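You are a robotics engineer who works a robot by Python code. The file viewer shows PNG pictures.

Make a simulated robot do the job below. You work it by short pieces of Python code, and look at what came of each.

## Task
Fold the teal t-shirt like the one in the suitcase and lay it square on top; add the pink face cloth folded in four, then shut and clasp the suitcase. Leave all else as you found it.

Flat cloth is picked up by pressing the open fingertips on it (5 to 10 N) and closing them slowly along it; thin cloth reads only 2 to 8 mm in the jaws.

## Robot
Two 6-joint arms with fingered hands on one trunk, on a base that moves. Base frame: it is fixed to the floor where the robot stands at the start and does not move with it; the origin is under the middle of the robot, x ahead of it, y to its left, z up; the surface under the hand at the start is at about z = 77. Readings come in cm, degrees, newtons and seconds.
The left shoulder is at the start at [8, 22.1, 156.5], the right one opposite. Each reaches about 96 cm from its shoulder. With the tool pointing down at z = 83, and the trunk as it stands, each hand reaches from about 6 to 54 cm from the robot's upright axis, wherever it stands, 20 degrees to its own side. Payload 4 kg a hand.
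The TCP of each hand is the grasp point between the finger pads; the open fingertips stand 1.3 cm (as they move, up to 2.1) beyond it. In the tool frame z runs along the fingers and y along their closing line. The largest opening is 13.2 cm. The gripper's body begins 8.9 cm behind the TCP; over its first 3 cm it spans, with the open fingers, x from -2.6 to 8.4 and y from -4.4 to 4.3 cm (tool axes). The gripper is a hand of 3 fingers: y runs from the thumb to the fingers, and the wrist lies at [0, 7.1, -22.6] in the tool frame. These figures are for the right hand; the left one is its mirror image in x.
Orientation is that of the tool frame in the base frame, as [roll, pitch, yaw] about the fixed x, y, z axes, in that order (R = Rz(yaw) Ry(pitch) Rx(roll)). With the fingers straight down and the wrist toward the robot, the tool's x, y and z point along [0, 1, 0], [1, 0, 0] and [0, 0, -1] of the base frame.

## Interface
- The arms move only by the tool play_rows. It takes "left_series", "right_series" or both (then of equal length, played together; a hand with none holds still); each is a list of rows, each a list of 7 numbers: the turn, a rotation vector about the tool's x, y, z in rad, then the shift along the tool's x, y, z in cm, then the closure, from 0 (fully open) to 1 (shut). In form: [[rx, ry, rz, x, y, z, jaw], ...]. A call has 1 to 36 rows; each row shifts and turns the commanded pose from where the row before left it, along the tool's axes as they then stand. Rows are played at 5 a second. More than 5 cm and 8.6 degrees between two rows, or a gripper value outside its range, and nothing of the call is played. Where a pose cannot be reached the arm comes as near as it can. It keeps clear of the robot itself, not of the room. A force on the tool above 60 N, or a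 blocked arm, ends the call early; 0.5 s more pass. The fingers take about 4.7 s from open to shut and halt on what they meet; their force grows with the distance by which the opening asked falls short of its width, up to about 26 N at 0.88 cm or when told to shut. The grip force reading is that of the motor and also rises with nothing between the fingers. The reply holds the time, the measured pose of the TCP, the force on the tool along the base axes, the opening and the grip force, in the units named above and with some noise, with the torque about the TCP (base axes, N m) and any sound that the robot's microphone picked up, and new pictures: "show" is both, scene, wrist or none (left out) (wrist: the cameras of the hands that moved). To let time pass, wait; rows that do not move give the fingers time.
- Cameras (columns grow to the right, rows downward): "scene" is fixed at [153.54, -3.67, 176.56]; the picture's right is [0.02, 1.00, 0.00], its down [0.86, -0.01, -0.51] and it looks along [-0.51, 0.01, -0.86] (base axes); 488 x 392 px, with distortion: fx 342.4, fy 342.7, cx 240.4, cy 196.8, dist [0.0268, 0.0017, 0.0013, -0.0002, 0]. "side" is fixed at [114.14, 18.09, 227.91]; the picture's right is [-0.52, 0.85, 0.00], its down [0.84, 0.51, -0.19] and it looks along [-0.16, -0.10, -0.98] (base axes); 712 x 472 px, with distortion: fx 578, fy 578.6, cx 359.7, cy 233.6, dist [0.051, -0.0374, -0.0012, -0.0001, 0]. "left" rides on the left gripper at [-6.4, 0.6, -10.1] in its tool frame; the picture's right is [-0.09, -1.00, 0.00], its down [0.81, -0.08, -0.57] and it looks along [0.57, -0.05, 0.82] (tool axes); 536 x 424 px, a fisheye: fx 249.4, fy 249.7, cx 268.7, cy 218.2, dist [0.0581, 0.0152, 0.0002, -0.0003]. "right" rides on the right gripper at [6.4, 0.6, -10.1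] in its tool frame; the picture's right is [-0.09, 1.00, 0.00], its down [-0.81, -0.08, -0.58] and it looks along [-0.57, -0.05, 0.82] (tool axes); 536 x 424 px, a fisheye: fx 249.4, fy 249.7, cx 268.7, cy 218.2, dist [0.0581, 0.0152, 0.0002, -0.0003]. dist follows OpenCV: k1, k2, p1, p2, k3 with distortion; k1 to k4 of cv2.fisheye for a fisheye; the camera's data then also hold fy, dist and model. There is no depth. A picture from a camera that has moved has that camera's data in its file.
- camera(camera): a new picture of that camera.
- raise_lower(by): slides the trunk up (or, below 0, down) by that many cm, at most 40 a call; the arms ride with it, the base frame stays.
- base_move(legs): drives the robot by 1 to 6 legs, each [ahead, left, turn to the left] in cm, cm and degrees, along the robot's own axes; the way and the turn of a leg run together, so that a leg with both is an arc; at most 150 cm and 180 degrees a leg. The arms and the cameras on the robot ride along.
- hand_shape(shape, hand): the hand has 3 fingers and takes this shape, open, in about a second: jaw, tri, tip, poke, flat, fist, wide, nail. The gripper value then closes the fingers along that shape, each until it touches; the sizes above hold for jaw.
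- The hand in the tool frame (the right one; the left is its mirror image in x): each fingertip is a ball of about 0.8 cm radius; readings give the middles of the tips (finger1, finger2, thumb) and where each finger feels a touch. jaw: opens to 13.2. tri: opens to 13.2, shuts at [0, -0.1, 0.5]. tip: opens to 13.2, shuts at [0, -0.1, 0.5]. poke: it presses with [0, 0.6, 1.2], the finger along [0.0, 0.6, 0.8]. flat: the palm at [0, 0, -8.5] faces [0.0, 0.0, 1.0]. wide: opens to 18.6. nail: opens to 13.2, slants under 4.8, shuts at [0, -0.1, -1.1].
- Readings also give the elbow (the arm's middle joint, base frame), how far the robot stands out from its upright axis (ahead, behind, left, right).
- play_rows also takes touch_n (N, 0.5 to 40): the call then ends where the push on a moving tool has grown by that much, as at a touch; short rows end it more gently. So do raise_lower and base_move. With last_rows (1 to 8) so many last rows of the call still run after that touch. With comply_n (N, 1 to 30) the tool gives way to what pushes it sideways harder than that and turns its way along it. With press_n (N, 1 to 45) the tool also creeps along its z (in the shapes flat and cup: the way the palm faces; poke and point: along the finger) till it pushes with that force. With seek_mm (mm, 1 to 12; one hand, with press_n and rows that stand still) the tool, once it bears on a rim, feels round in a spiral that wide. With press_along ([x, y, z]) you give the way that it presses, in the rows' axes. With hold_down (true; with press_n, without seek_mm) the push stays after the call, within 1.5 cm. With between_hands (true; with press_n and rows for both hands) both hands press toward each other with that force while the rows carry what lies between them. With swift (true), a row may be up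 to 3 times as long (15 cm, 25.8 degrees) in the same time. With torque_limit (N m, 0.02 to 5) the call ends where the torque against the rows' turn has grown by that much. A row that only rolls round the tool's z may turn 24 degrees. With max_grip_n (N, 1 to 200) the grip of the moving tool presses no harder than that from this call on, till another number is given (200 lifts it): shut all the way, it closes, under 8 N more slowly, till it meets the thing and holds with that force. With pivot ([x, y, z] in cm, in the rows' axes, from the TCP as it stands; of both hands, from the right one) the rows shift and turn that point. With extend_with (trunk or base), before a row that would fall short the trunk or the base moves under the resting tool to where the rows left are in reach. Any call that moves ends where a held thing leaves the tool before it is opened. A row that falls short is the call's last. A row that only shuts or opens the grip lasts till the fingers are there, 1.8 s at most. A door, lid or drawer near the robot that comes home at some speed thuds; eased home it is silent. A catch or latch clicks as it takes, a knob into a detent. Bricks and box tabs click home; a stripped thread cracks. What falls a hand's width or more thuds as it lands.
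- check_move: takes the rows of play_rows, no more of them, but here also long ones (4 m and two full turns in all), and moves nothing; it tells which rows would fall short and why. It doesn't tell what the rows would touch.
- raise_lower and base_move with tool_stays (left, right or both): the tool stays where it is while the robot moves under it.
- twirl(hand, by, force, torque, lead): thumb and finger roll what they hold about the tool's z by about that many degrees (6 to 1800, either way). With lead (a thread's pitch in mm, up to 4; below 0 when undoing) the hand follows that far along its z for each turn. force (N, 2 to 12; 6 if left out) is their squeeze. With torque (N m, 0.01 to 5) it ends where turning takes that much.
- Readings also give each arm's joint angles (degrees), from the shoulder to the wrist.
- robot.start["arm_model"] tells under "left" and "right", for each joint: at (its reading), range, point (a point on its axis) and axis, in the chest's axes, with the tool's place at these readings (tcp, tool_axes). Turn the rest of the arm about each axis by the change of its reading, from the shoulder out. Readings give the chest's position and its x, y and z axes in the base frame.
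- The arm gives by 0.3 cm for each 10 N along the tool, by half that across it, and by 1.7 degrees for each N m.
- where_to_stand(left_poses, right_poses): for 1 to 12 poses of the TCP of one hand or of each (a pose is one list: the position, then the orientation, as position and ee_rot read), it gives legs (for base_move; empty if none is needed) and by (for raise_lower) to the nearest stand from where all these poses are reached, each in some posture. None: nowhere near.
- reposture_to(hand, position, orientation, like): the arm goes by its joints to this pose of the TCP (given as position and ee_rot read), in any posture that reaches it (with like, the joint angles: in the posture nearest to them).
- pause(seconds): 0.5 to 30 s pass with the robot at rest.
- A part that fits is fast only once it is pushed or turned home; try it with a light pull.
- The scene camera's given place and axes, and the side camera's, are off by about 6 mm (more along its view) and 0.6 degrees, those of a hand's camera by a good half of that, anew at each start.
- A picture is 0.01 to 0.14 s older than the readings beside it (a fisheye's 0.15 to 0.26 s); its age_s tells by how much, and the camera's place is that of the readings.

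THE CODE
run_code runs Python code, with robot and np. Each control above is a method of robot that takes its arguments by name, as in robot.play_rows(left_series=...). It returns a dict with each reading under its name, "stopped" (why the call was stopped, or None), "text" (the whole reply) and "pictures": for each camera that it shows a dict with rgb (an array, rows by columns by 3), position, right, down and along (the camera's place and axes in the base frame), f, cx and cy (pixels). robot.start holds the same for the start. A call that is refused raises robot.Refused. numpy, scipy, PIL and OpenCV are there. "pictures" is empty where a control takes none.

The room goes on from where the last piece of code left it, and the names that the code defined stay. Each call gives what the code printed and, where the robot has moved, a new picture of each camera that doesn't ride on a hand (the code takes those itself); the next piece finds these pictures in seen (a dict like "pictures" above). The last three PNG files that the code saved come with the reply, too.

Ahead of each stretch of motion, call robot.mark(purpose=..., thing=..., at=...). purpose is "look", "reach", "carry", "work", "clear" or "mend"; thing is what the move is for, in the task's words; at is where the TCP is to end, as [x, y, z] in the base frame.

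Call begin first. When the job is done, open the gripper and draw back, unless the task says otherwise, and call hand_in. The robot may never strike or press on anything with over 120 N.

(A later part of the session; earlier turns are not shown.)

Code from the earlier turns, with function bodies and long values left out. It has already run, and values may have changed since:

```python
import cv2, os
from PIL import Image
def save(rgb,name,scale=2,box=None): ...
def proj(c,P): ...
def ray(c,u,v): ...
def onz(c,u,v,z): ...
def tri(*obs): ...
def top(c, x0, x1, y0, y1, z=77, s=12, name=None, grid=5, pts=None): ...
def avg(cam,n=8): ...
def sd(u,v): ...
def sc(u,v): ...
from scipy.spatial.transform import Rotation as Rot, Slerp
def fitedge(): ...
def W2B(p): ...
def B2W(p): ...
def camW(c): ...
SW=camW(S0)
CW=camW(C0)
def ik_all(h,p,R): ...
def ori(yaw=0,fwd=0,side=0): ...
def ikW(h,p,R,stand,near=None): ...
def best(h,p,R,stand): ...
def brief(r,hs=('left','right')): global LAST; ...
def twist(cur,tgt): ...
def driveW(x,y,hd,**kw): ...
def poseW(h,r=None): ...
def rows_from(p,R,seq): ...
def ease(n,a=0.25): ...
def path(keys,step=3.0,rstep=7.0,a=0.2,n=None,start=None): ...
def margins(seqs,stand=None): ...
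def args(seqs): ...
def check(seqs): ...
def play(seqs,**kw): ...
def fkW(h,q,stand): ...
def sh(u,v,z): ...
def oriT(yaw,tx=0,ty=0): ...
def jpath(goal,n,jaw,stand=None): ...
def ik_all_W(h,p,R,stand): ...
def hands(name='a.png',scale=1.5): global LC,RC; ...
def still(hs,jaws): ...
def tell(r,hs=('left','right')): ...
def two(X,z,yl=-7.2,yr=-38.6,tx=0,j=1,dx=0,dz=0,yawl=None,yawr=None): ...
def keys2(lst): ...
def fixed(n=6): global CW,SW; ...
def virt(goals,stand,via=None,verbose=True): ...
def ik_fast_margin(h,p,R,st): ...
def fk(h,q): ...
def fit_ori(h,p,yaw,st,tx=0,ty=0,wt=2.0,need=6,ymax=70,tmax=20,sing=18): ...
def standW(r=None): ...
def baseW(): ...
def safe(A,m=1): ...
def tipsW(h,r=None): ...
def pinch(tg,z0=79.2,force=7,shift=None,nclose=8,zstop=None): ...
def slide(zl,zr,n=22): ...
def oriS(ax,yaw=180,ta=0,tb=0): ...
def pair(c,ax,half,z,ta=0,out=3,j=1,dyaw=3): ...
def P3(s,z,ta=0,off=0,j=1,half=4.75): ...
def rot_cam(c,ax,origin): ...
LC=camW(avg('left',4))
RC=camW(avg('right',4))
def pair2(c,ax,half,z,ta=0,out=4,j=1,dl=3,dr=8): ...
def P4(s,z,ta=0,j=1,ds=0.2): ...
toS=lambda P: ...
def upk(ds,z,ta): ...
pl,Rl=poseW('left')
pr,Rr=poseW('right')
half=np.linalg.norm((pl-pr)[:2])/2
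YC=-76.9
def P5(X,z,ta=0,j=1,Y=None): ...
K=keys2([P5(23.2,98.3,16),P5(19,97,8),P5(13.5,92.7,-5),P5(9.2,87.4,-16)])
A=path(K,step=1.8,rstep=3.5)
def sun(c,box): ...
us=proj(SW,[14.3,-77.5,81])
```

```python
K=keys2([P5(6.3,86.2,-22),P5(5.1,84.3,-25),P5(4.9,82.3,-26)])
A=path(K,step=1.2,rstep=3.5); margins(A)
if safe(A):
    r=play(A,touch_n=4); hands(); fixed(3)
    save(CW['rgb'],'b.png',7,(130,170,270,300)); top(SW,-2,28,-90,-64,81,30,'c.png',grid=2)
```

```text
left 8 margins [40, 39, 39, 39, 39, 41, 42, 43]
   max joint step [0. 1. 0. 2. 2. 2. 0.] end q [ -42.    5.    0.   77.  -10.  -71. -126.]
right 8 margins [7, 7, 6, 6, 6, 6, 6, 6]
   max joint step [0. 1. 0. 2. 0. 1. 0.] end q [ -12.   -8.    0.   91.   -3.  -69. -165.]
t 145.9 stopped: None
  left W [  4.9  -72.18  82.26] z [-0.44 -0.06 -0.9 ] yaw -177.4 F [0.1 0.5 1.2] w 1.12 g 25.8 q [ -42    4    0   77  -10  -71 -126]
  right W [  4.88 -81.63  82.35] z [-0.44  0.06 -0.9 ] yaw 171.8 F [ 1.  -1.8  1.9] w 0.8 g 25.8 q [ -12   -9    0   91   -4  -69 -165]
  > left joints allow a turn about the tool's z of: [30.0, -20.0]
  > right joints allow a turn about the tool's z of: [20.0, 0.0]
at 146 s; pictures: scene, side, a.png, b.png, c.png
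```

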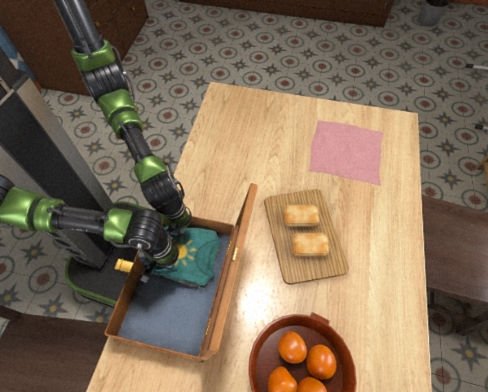

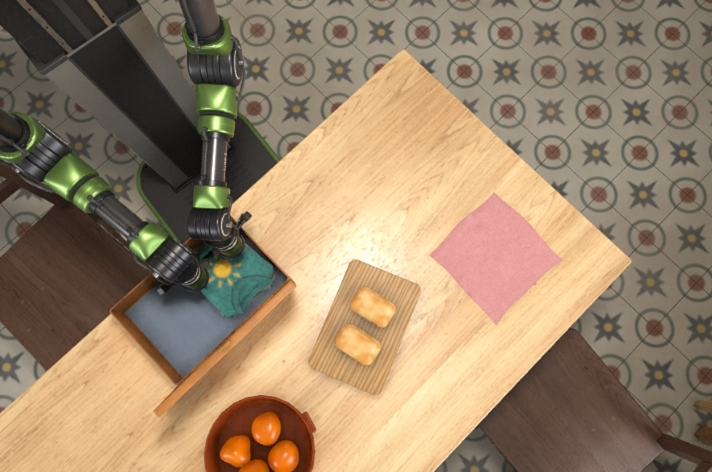

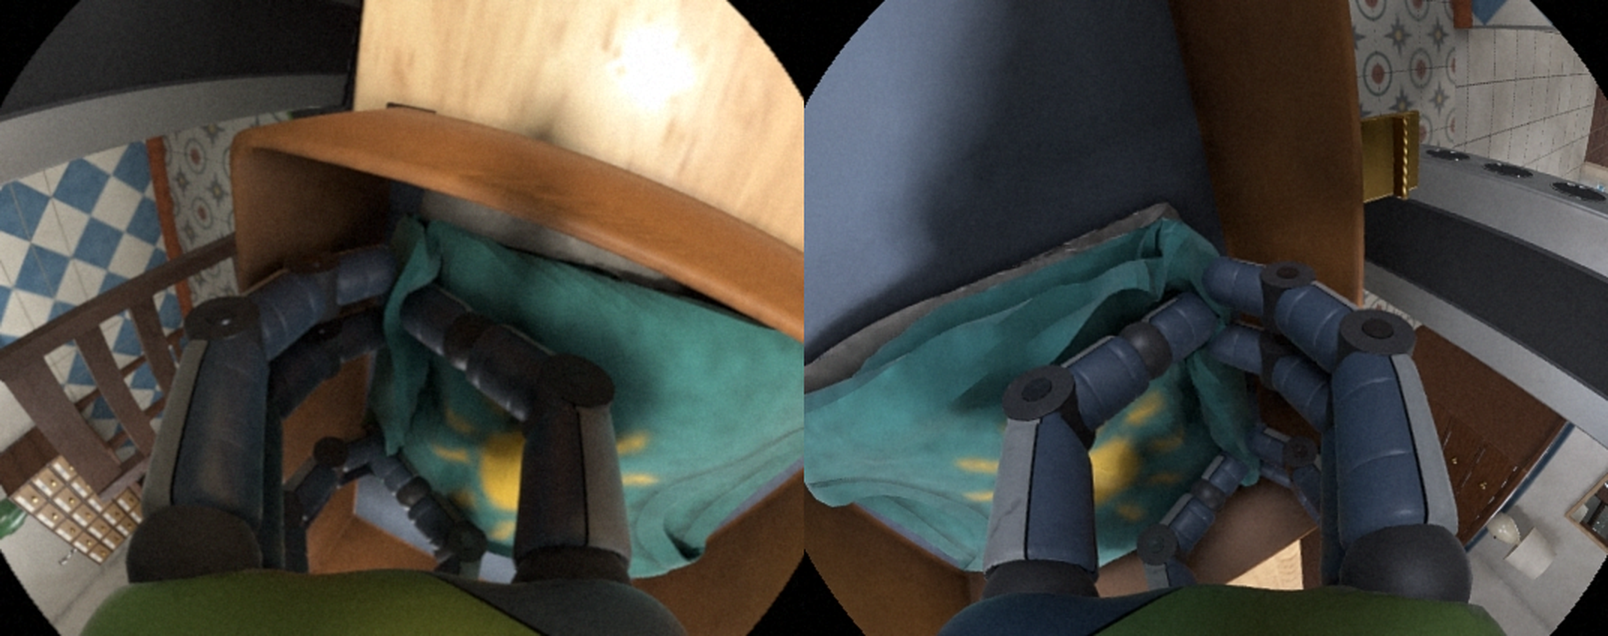

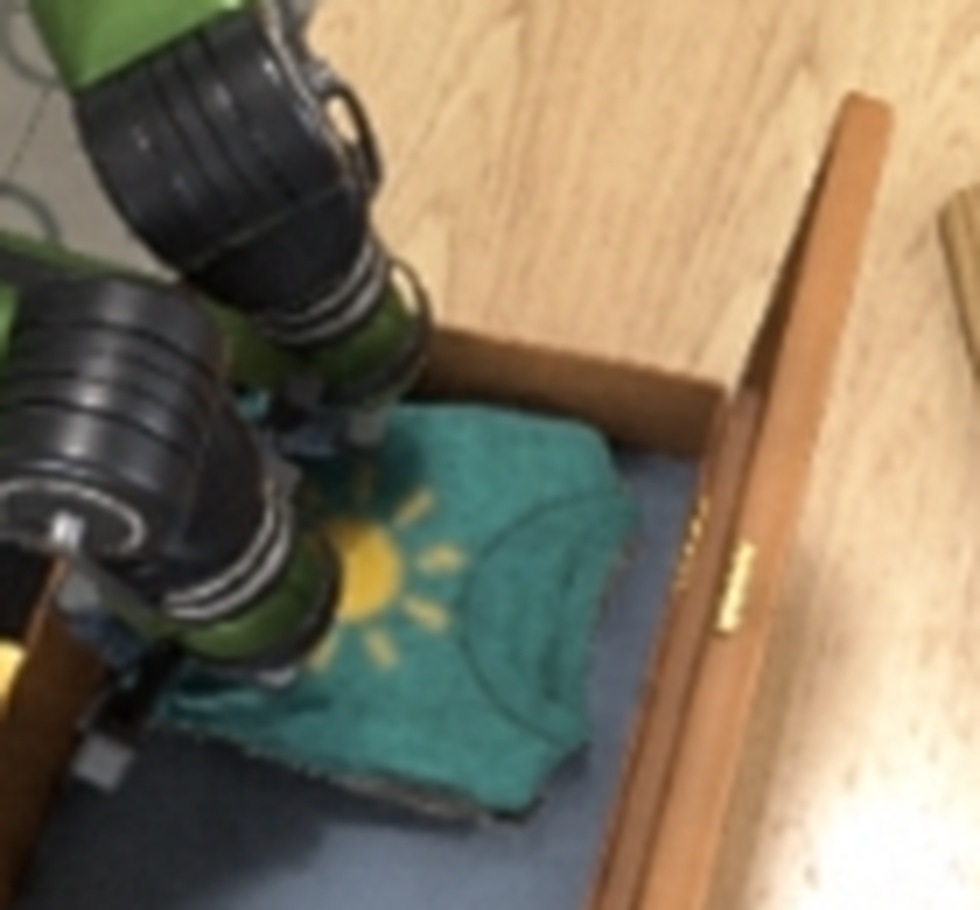

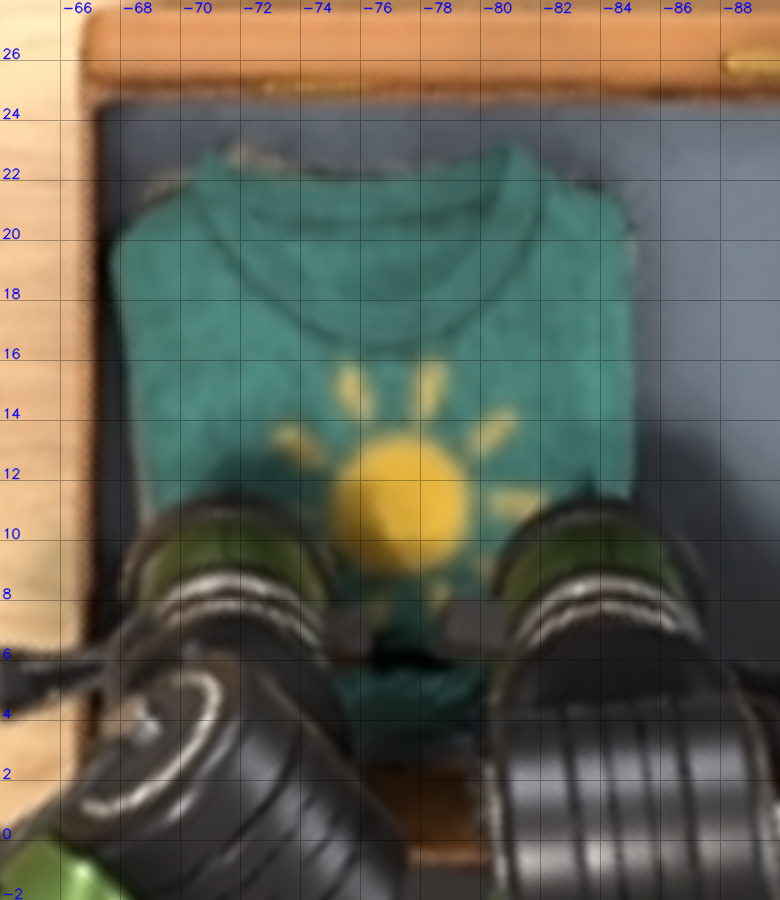

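```python
A={'left':[],'right':[]}
for X,z,ta,j in[(5.0,82.3,-26,.93),(5.25,82.4,-25,.88),(5.5,82.55,-24,.84),(5.75,82.7,-23,.81),(5.9,83.0,-22,.80),(5.9,83.7,-21,.80),(5.8,84.7,-19,.80),(5.8,86,-16,.80),(6.2,87.4,-13,.80),(6.8,88.6,-10,.80),(7.2,89.2,-8,.80)]:
    a,b=P5(X,z,ta,j); A['left'].append(a); A['right'].append(b)
margins(A)
robot.mark(purpose='clear',thing='folded teal t-shirt',at=W2B(A['right'][-1][0]).tolist())
r=play(A,touch_n=6); hands(); fixed(3)
save(LC['rgb'],'b.png',4,(200,70,510,340)); save(RC['rgb'],'c.png',4,(40,80,400,340))
```

```text
left 11 margins [43, 43, 44, 44, 44, 43, 42, 41, 40, 40, 40]
   max joint step [1. 2. 0. 4. 3. 1. 2.] end q [ -47.   -2.    0.   96.  -26.  -75. -119.]
right 11 margins [6, 6, 6, 6, 7, 7, 7, 8, 8, 9, 9]
   max joint step [0. 2. 0. 4. 1. 1. 1.] end q [ -13.  -17.    0.  110.   -7.  -62. -162.]
t 150.2 stopped: None
  left W [  7.22 -72.14  89.15] z [-0.14 -0.07 -0.99] yaw -177.0 F [ 0.6  0.9 -0.7] w 2.6 g 0.0 q [ -48   -2    0   96  -25  -74 -119]
  right W [  7.2  -81.69  89.17] z [-0.14  0.07 -0.99] yaw 171.6 F [-0.1 -0.5 -0.7] w 2.6 g 0.1 q [ -12  -18    0  110   -6  -62 -163]
  > left joints allow a turn about the tool's z of: [40.0, -20.0]
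  > right joints allow a turn about the tool's z of: [20.0, 0.0]
at 150 s; pictures: scene, side, a.png, b.png, c.png
```

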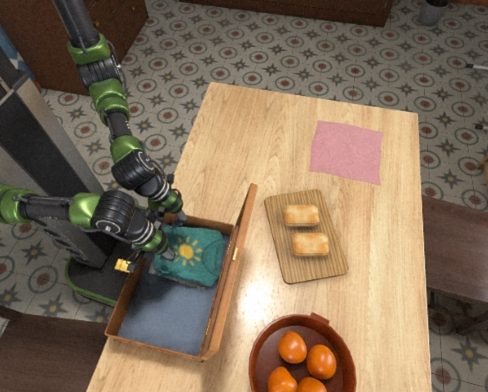

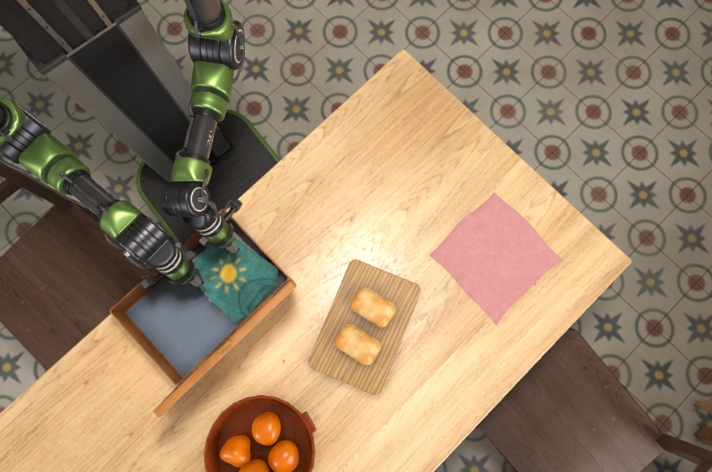

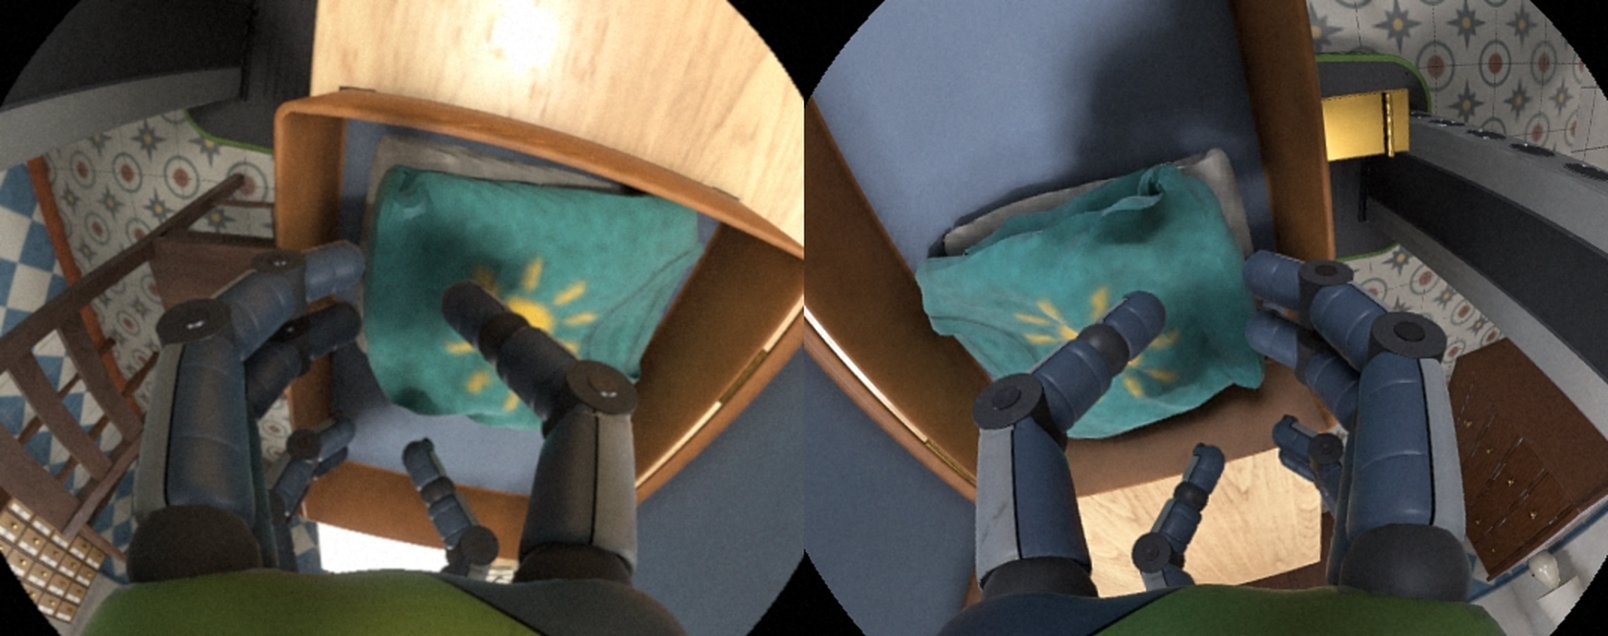

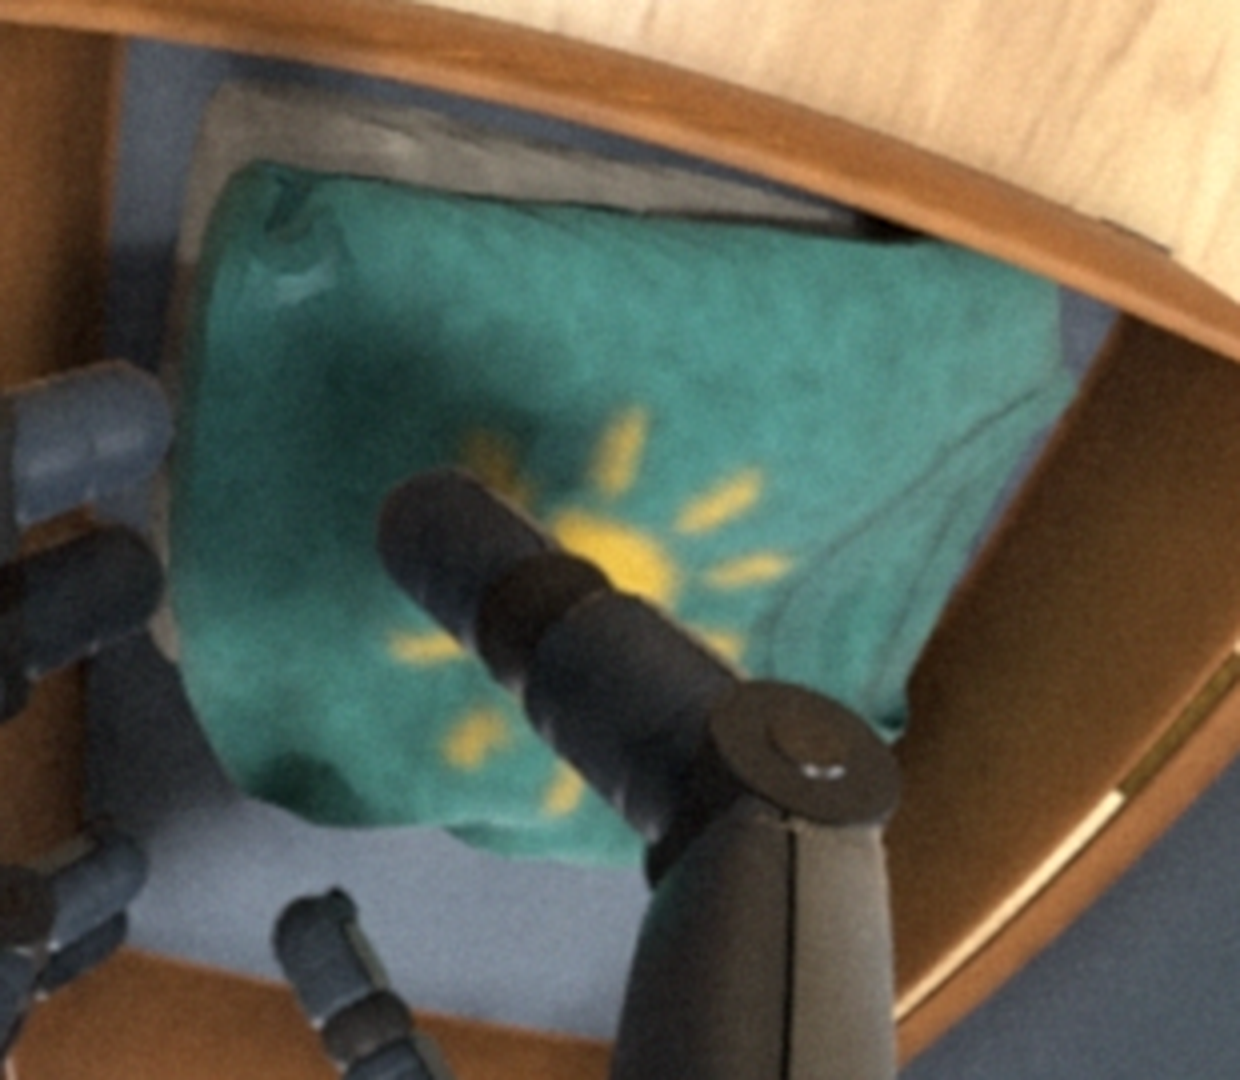

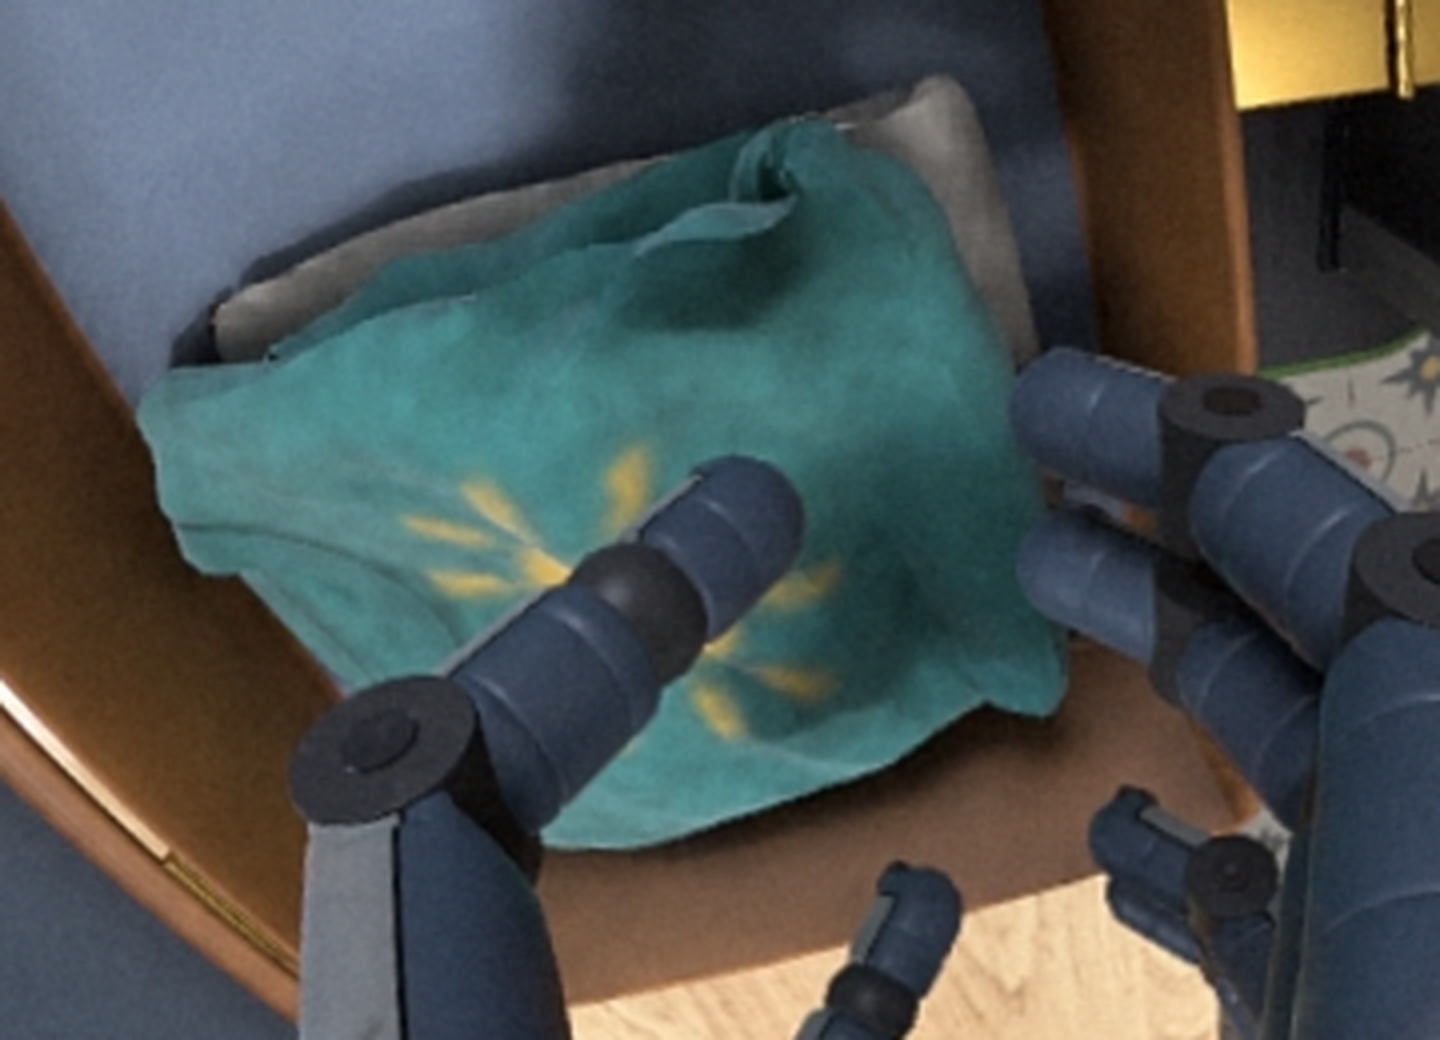

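```python
fixed(6); LC=camW(avg('left',4)); RC=camW(avg('right',4))
us=sun(SW,(205,250,255,295)); uc=sun(CW,(170,235,210,272)); print(us,uc,tri((SW,*us),(CW,*uc)))
top(SW,-2,28,-90,-64,80.5,30,'a.png',grid=2); top(CW,-2,28,-90,-64,80.5,30,'b.png',grid=2)
for n,a,b in(('ray1',(LC,200+622/4,70+450/4),(RC,40+716/4,80+712/4)),):
    print(n,tri(a,b))
save(CW['rgb'],'c.png',9,(135,205,250,305))
```

```text
[228.50395257 273.57905138] [186.20198675 251.63245033] (array([ 13.77, -76.97,  82.68]), [0.05, 0.05])
ray1 (array([ 12.98, -73.03,  82.6 ]), [0.11, 0.11])
at 150 s; pictures: a.png, b.png, c.png
```

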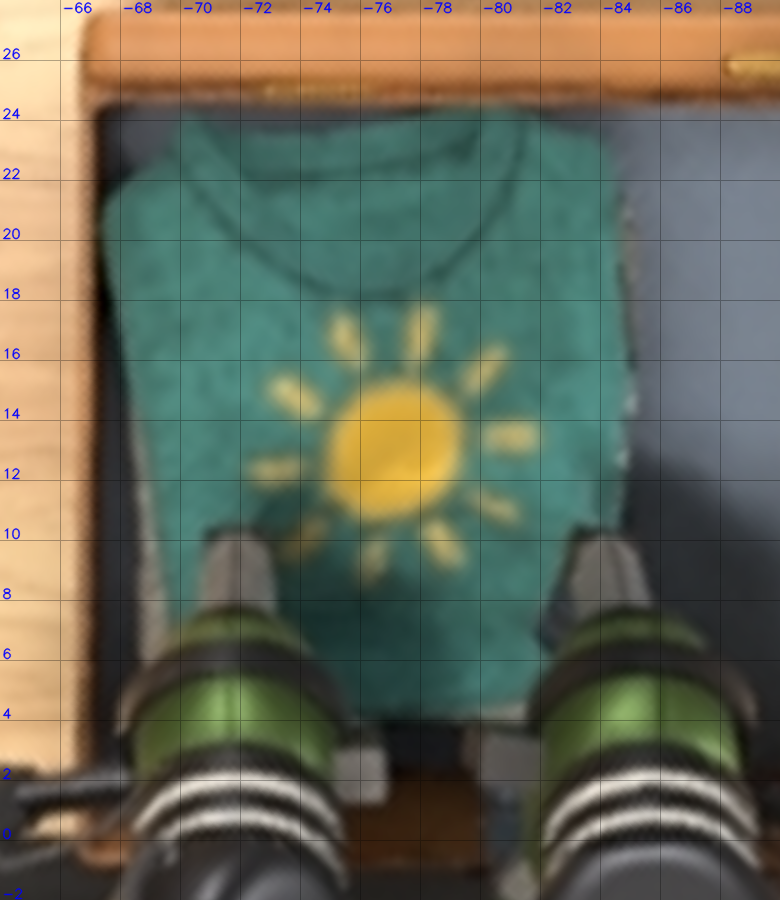

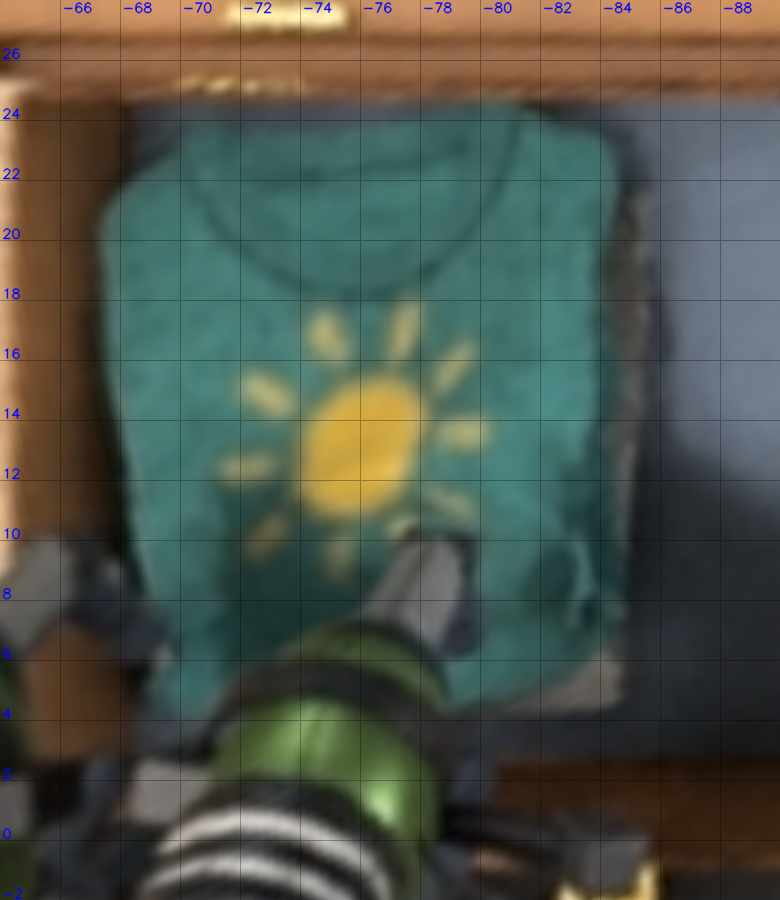

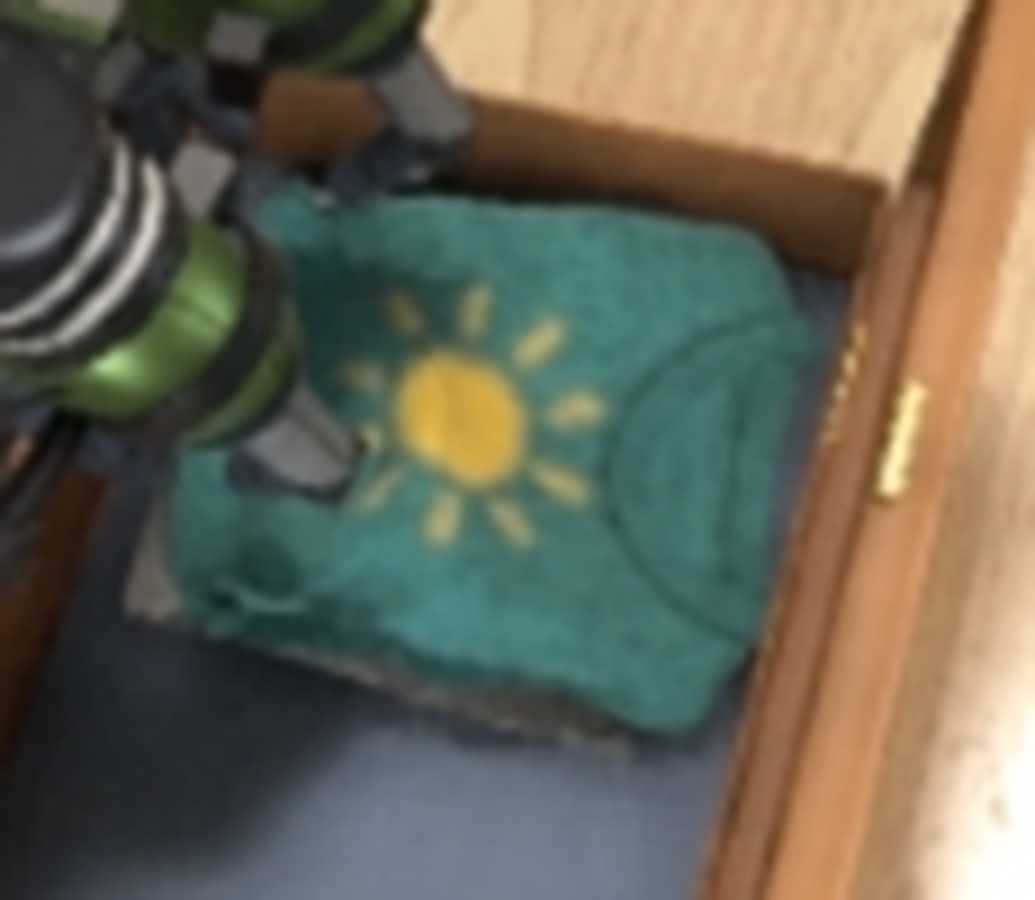

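```python
jp=1-2.8/13.2
def P6(X,z,ta=0): return P5(X,z,ta,jp,Y=-76.7)
K=keys2([P6(11,86.8,0),P6(11.7,84.5,0),P6(11.7,82.6,0)])
A=path(K,step=1.5,a=0.1)
for z in np.arange(82.3,80.6,-.3):
    a,b=P6(11.7,z); A['left'].append(a); A['right'].append(b)
margins(A)
robot.mark(purpose='work',thing='folded teal t-shirt',at=W2B(P6(11.7,81.6)[1][0]).tolist())
r=play(A,touch_n=5)
r=robot.play_rows(**still(('left','right'),[jp]*3),press_n=6); tell(r)
hands('b.png')
K=keys2([P6(11.7,85),P6(10.5,90),P6(9,92)])
A=path(K,step=2.5); robot.mark(purpose='clear',thing='folded teal t-shirt',at=W2B(P6(9,92)[1][0]).tolist())
r=play(A); hands(); fixed(5)
us=sun(SW,(205,250,255,295)); uc=sun(CW,(170,235,210,272)); print(us,uc,tri((SW,*us),(CW,*uc)))
top(SW,-2,28,-90,-64,80.5,24,'l.png',grid=2); top(CW,-2,28,-90,-64,80.5,24,'r.png',grid=2)
def join(n):
    Image.fromarray(np.hstack([np.array(Image.open('l.png')),np.array(Image.open('r.png'))])).save(n); os.remove('l.png'); os.remove('r.png')
join('c.png')
```

```text
left 13 margins [42, 45, 48, 50, 52, 54, 55, 56, 56, 57, 57, 58, 58]
   max joint step [1. 1. 0. 3. 3. 3. 2.] end q [ -46.    2.    0.   77.  -37.  -56. -108.]
right 13 margins [9, 10, 12, 13, 13, 13, 14, 14, 14, 14, 14, 15, 15]
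   max joint step [0. 1. 0. 3. 1. 4. 1.] end q [ -13.  -13.    0.   91.  -11.  -40. -157.]
t 155.0 stopped: stopped in row 11 (right hand): the force on the tool changed by as much as was asked; the commanded pose now lies on the row's line, as far along as the tool got
  left W [ 11.73 -71.92  82.1 ] z [-0.   -0.07 -1.  ] yaw -176.0 F [-0.1  0.1  1.3] w 2.92 g 0.1 q [ -46    1    0   80  -36  -58 -109]
  right W [ 11.72 -81.34  82.18] z [-0.    0.07 -1.  ] yaw 171.3 F [0.  0.2 3.3] w 2.8 g 0.1 q [ -13  -14    0   94  -10  -42 -158]
  > left joints allow a turn about the tool's z of: [40.0, -20.0]
  > right joints allow a turn about the tool's z of: [20.0, 0.0]
  > stopped in row 11 (right hand): the force on the tool changed by as much as was asked; the commanded pose now lies on the row's line, as far along as the tool got
t 156.5 stopped: None
  left W [ 11.71 -71.98  81.95] z [-0.   -0.07 -1.  ] yaw -175.9 F [0.1 2.1 4. ] w 2.72 g 0.0 q [ -46    1    0   79  -36  -58 -109]
  right W [ 11.74 -81.34  82.14] z [-0.    0.07 -1.  ] yaw 171.4 F [-0.3  0.1  5. ] w 2.72 g 0.0 q [ -13  -14    0   94  -10  -42 -158]
   left {'fingertips': [[-1.21, 2.21, 0.51], [1.17, 2.22, 0.52], [0.0, -2.23, 0.37]]}
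   right {'fingertips': [[1.21, 2.19, 0.58], [-1.22, 2.29, 0.56], [0.07, -2.4, 0.39]]}
t 158.4 stopped: None
  left W [  8.98 -72.01  91.83] z [-0.   -0.07 -1.  ] yaw -176.0 F [ 0.2  1.1 -1.2] w 2.76 g 0.1 q [ -50   -4    0  101  -33  -74 -116]
  right W [  8.98 -81.34  91.79] z [-0.    0.07 -1.  ] yaw 170.9 F [-0.2  0.3 -0.1] w 2.76 g 0.1 q [ -14  -20    0  115   -9  -57 -159]
  > left joints allow a turn about the tool's z of: [40.0, -20.0]
  > right joints allow a turn about the tool's z of: [20.0, 0.0]
[228.61284047 273.807393  ] [186.10736196 252.16257669] (array([ 13.73, -77.02,  82.33]), [0.03, 0.03])
at 158 s; pictures: scene, side, b.png, a.png, c.png
```

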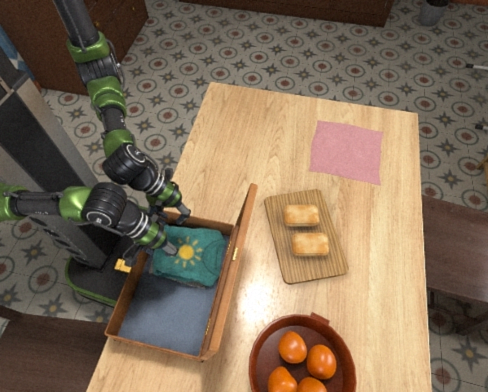

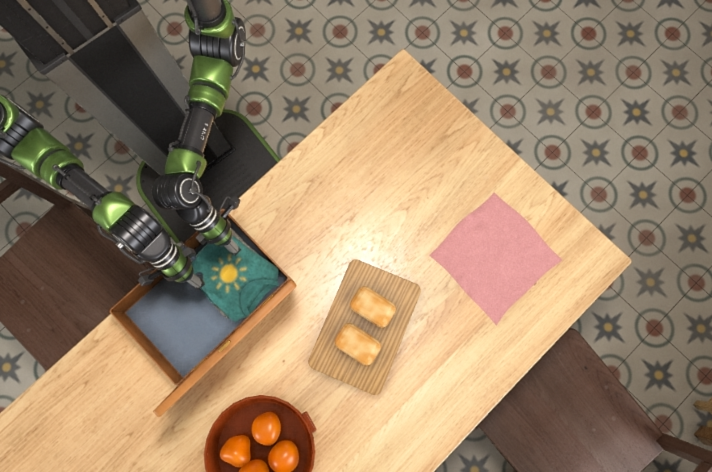

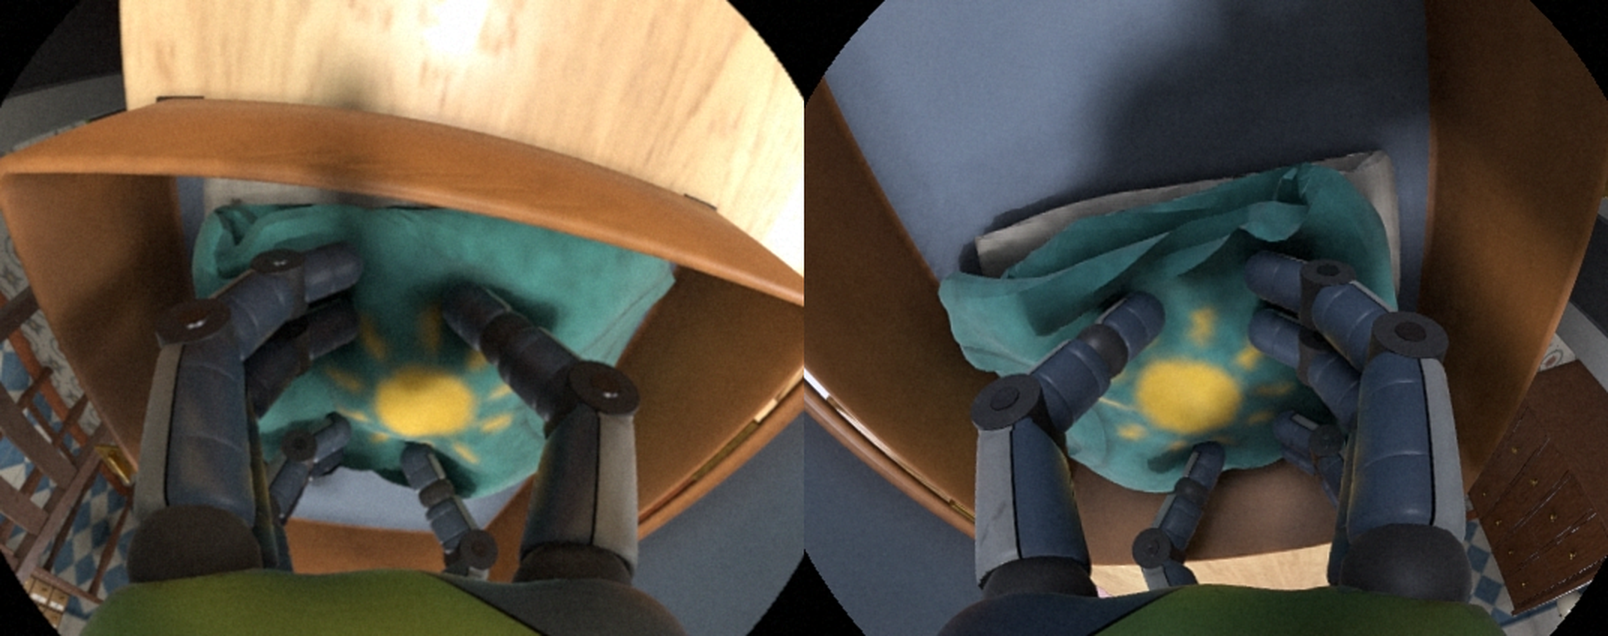

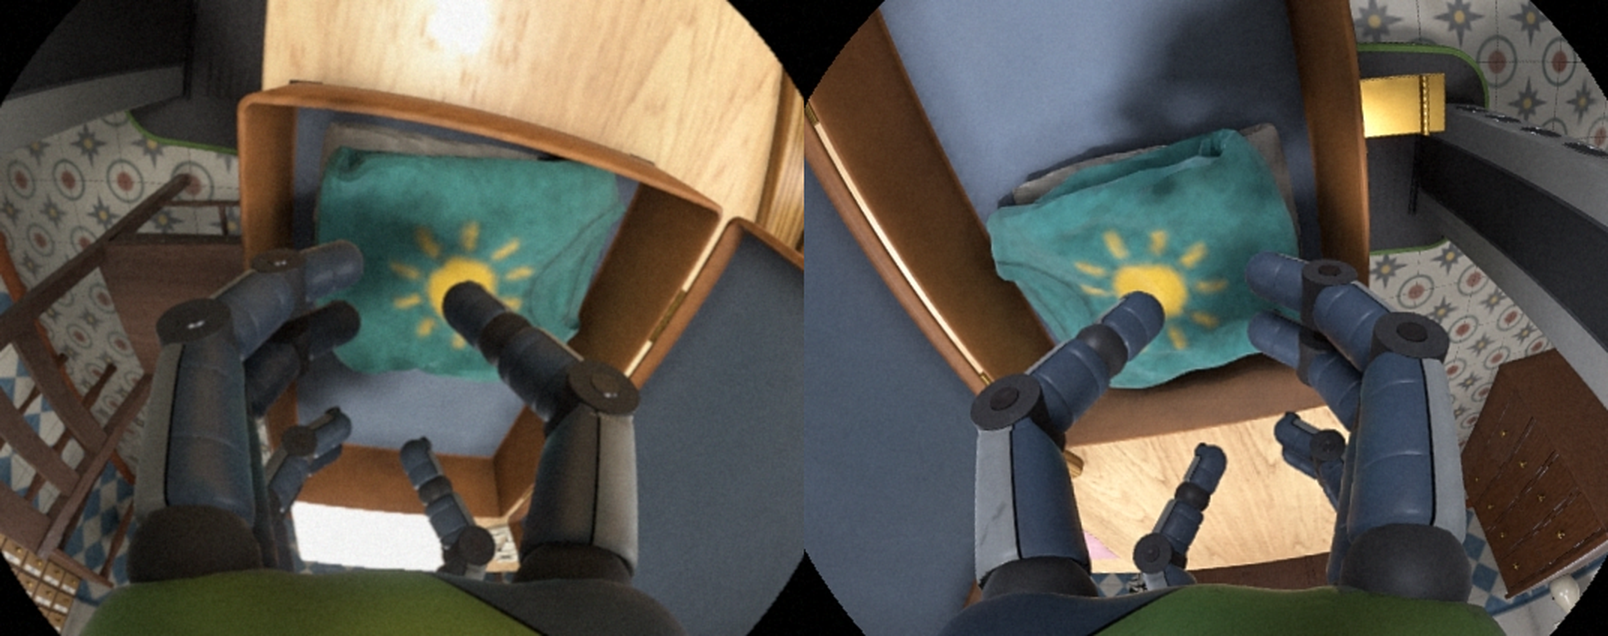

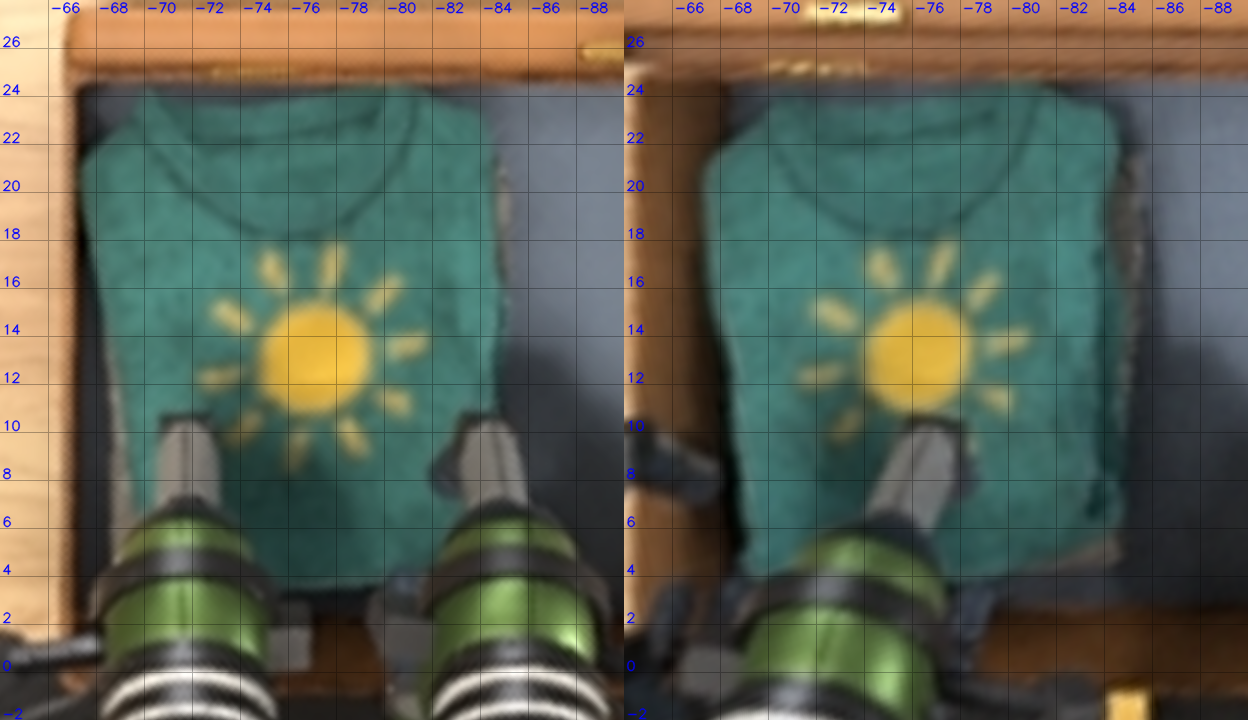

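```python
def show(tag,l,rr,st):
    ql,gl=best('left',l[0],l[1],st); qr,gr=best('right',rr[0],rr[1],st)
    print(tag,None if ql is None else ql.round(),None if qr is None else qr.round()); virt({'left':[l[:2]],'right':[rr[:2]]},st)
SA=(-13.5,-35,0,135); SA2=(-13.5,-35,0,147)
show('pinch1',(np.array([58.3,-14.2,78.4]),ori(208)),(np.array([57.9,-34.1,78.4]),ori(182)),SA)
def ridge(c,ax,z,yl,yr,half=10,ta=0,j=1):
    """hands on a line through c with heading ax (left hand ahead); ta leans the fingers toward heading ax-90"""
    a=np.radians(ax); d=np.array([np.cos(a),np.sin(a),0]); c=np.array([c[0],c[1],z],float); T=Rot.from_rotvec(-d*np.radians(ta)).as_matrix()
    return (c+half*d,T@ori(yl),j),(c-half*d,T@ori(yr),j)
fd=np.array([np.cos(np.radians(-55)),np.sin(np.radians(-55))]); cend=np.array([28.5,-42])
for s,z in((18,91.5),(10,86),(0,79.2)):
    for yl,yr in((185,150),(175,140),(168,132)):
        show((s,yl,yr),*ridge(cend-s*fd,35,z,yl,yr),SA2)
c2=cend-6*fd
for out in(4,8):
    l,rr=pair2(c2,35,4.7,78.6,0,out=out,dl=0,dr=22); show(('pinch2',out),l,rr,SA2)
```

```text
pinch1 [  -4.   34.    0.   54.  -25.  -55. -139.] [ -22.   42.    0.   40.  -18.  -44. -151.]
    [33, 20] every row is in reach
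(18, 185, 150) [ -20.  -17.    0.  120.  -17.  -66. -153.] [ -70.  -13.    0.  117.  -41. -107.  -91.]
    [18, 8] every row is in reach
(18, 175, 140) [ -17.  -18.    0.  120.   -9.  -63. -166.] [ -70.  -11.    0.  115.  -41. -113.  -84.]
    [5, 1] every row is in reach
(18, 168, 132) [ -16.  -18.    0.  121.   -3.  -63. -176.] [ -69.  -10.    0.  114.  -40. -118.  -78.]
    [-4, -2] left hand would fall short: row 1 (row 1: joint 6 at its end (1 is at the shoulder); short by 0.6 cm and 1.0 degrees; no clear posture reaches the last pose from here; it does with the base 10.0 cm ahead and 0.0 to the left; it does with the tool turned by [13.0, -8.0, 0.0] degrees about the base axes; with extend_with the robot looks for a place from which the rows are in reach) | right hand would fall short: row 1 
(10, 185, 150) [ -28.   -7.    0.  102.  -23.  -62. -142.] [-56. -19.   0. 113. -40. -90. -95.]
    [29, 25] every row is in reach
(10, 175, 140) [ -26.   -8.    0.  103.  -16.  -58. -155.] [-56. -18.   0. 111. -40. -96. -88.]
    [16, 18] every row is in reach
(10, 168, 132) [ -24.   -8.    0.  103.  -10.  -56. -165.] [ -55.  -16.    0.  110.  -40. -101.  -82.]
    [7, 13] every row is in reach
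(0, 185, 150) [ -34.    9.    0.   72.  -31.  -52. -128.] [ -33.  -20.    0.  102.  -39.  -66. -106.]
    [43, 45] every row is in reach
(0, 175, 140) [ -32.    8.    0.   74.  -24.  -47. -142.] [-34. -19.   0. 100. -40. -73. -97.]
    [30, 41] every row is in reach
(0, 168, 132) [ -31.    7.    0.   75.  -18.  -45. -152.] [-34. -17.   0.  99. -41. -79. -91.]
    [19, 35] every row is in reach
('pinch2', 4) [-47.  -9.   0.  91. -40. -76. -89.] [ -26.  -10.    0.   92.   -7.  -44. -163.]
    [39, 9] every row is in reach
('pinch2', 8) [-46. -11.   0.  93. -41. -72. -86.] [ -23.  -10.    0.   92.   -0.  -45. -167.]
    [42, 4] every row is in reach
at 158 s; pictures: scene, side
```

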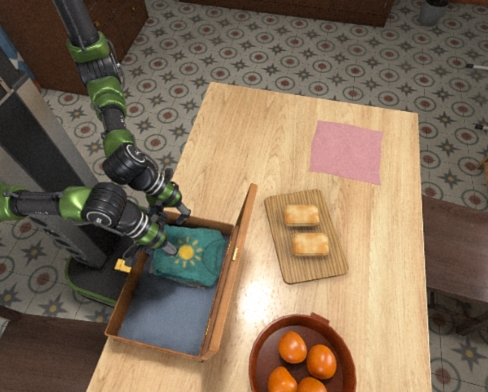

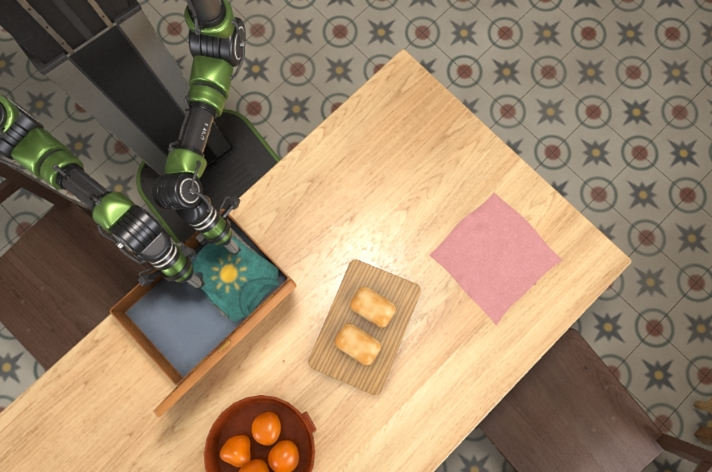

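```python
robot.mark(purpose='reach',thing='pink face cloth',at=W2B([57.9,-34.1,78.4]).tolist())
r=driveW(-14,-35,0)
j5=1-3.4/13.2
K={'left':[([42,-22,97.3],ori(200),j5),([58.3,-14.2,97.3],ori(208),j5)],'right':[([42,-40,97.3],ori(180),j5),([57.9,-34.1,97.3],ori(182),j5)]}
A=path(K,step=3.8); margins(A); check(A)
if safe(A) and not r['stopped']:
    r=play(A); r=robot.raise_lower(by=-15); brief(r)
    hands()
    top(LC,42,74,-30,-6,77.1,24,'b.png',grid=2,pts=tipsW('left')); top(RC,42,74,-42,-18,77.1,24,'c.png',grid=2,pts=tipsW('right'))
```

```text
leg [12.9 28.4  6.1]
t 160.7 stopped: None
  left W [ 23.87 -40.39  91.93] z [ 0.01 -0.06 -1.  ] yaw -169.9 F [-0.2  1.7 -1. ] w 2.76 g 0.1 q [ -50   -4    0  101  -33  -75 -116]
  right W [ 24.84 -49.68  91.8 ] z [-0.01  0.07 -1.  ] yaw 176.9 F [-0.   0.2 -0.2] w 2.76 g 0.1 q [ -14  -20    0  115   -9  -57 -159]
stand [-1.450e+01 -3.500e+01 -1.000e-01  1.512e+02]
left 14 margins [40, 40, 40, 40, 36, 32, 30, 28, 27, 27, 27, 28, 30, 31]
   max joint step [6. 6. 0. 9. 2. 3. 5.] end q [  -4.   35.    0.   56.  -24.  -58. -141.]
right 14 margins [13, 14, 15, 15, 15, 15, 15, 15, 15, 15, 16, 16, 17, 18]
   max joint step [ 2.  7.  0. 11.  1.  5.  1.] end q [ -22.   43.    0.   42.  -17.  -48. -153.]
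n 14 max step [(np.float64(3.88), np.float64(1.6)), (np.float64(3.62), np.float64(0.7))]
every row is in reach
left fingertips at the last pose, as now bent (base frame): [[64.4, 36.6, 96.7], [66.7, 37.2, 96.7], [64.4, 41.3, 96.8]]
right fingertips at the last pose, as now bent (base frame): [[84.9, 31.6, 96.8], [82.6, 32.1, 96.8], [84.6, 36.2, 96.9]]
t 164.9 stopped: None
  left W [ 58.42 -13.93  97.21] z [ 0. -0. -1.] yaw -152.1 F [-0.3  0.8 -0.5] w 3.32 g 0.0 q [  -5   34    0   58  -24  -59 -141]
  right W [ 58.03 -33.79  97.24] z [ 0.   -0.01 -1.  ] yaw -177.9 F [0.1 0.1 0. ] w 3.2 g 0.1 q [ -22   41    0   46  -17  -50 -154]
  > left joints allow a turn about the tool's z of: [20.0, -50.0]
  > right joints allow a turn about the tool's z of: [40.0, -10.0]
t 167.5 stopped: None
  left W [ 58.41 -13.96  82.22] z [ 0. -0. -1.] yaw -152.1 F [-0.1  0.9 -0.5] w 3.32 g 0.2 q [  -5   34    0   58  -24  -59 -141]
  right W [ 57.97 -33.84  82.29] z [ 0.   -0.01 -1.  ] yaw -177.9 F [-0.5  0.6  0.1] w 3.2 g 0.0 q [ -22   41    0   46  -17  -50 -154]
at 168 s; pictures: scene, side, a.png, b.png, c.png
```

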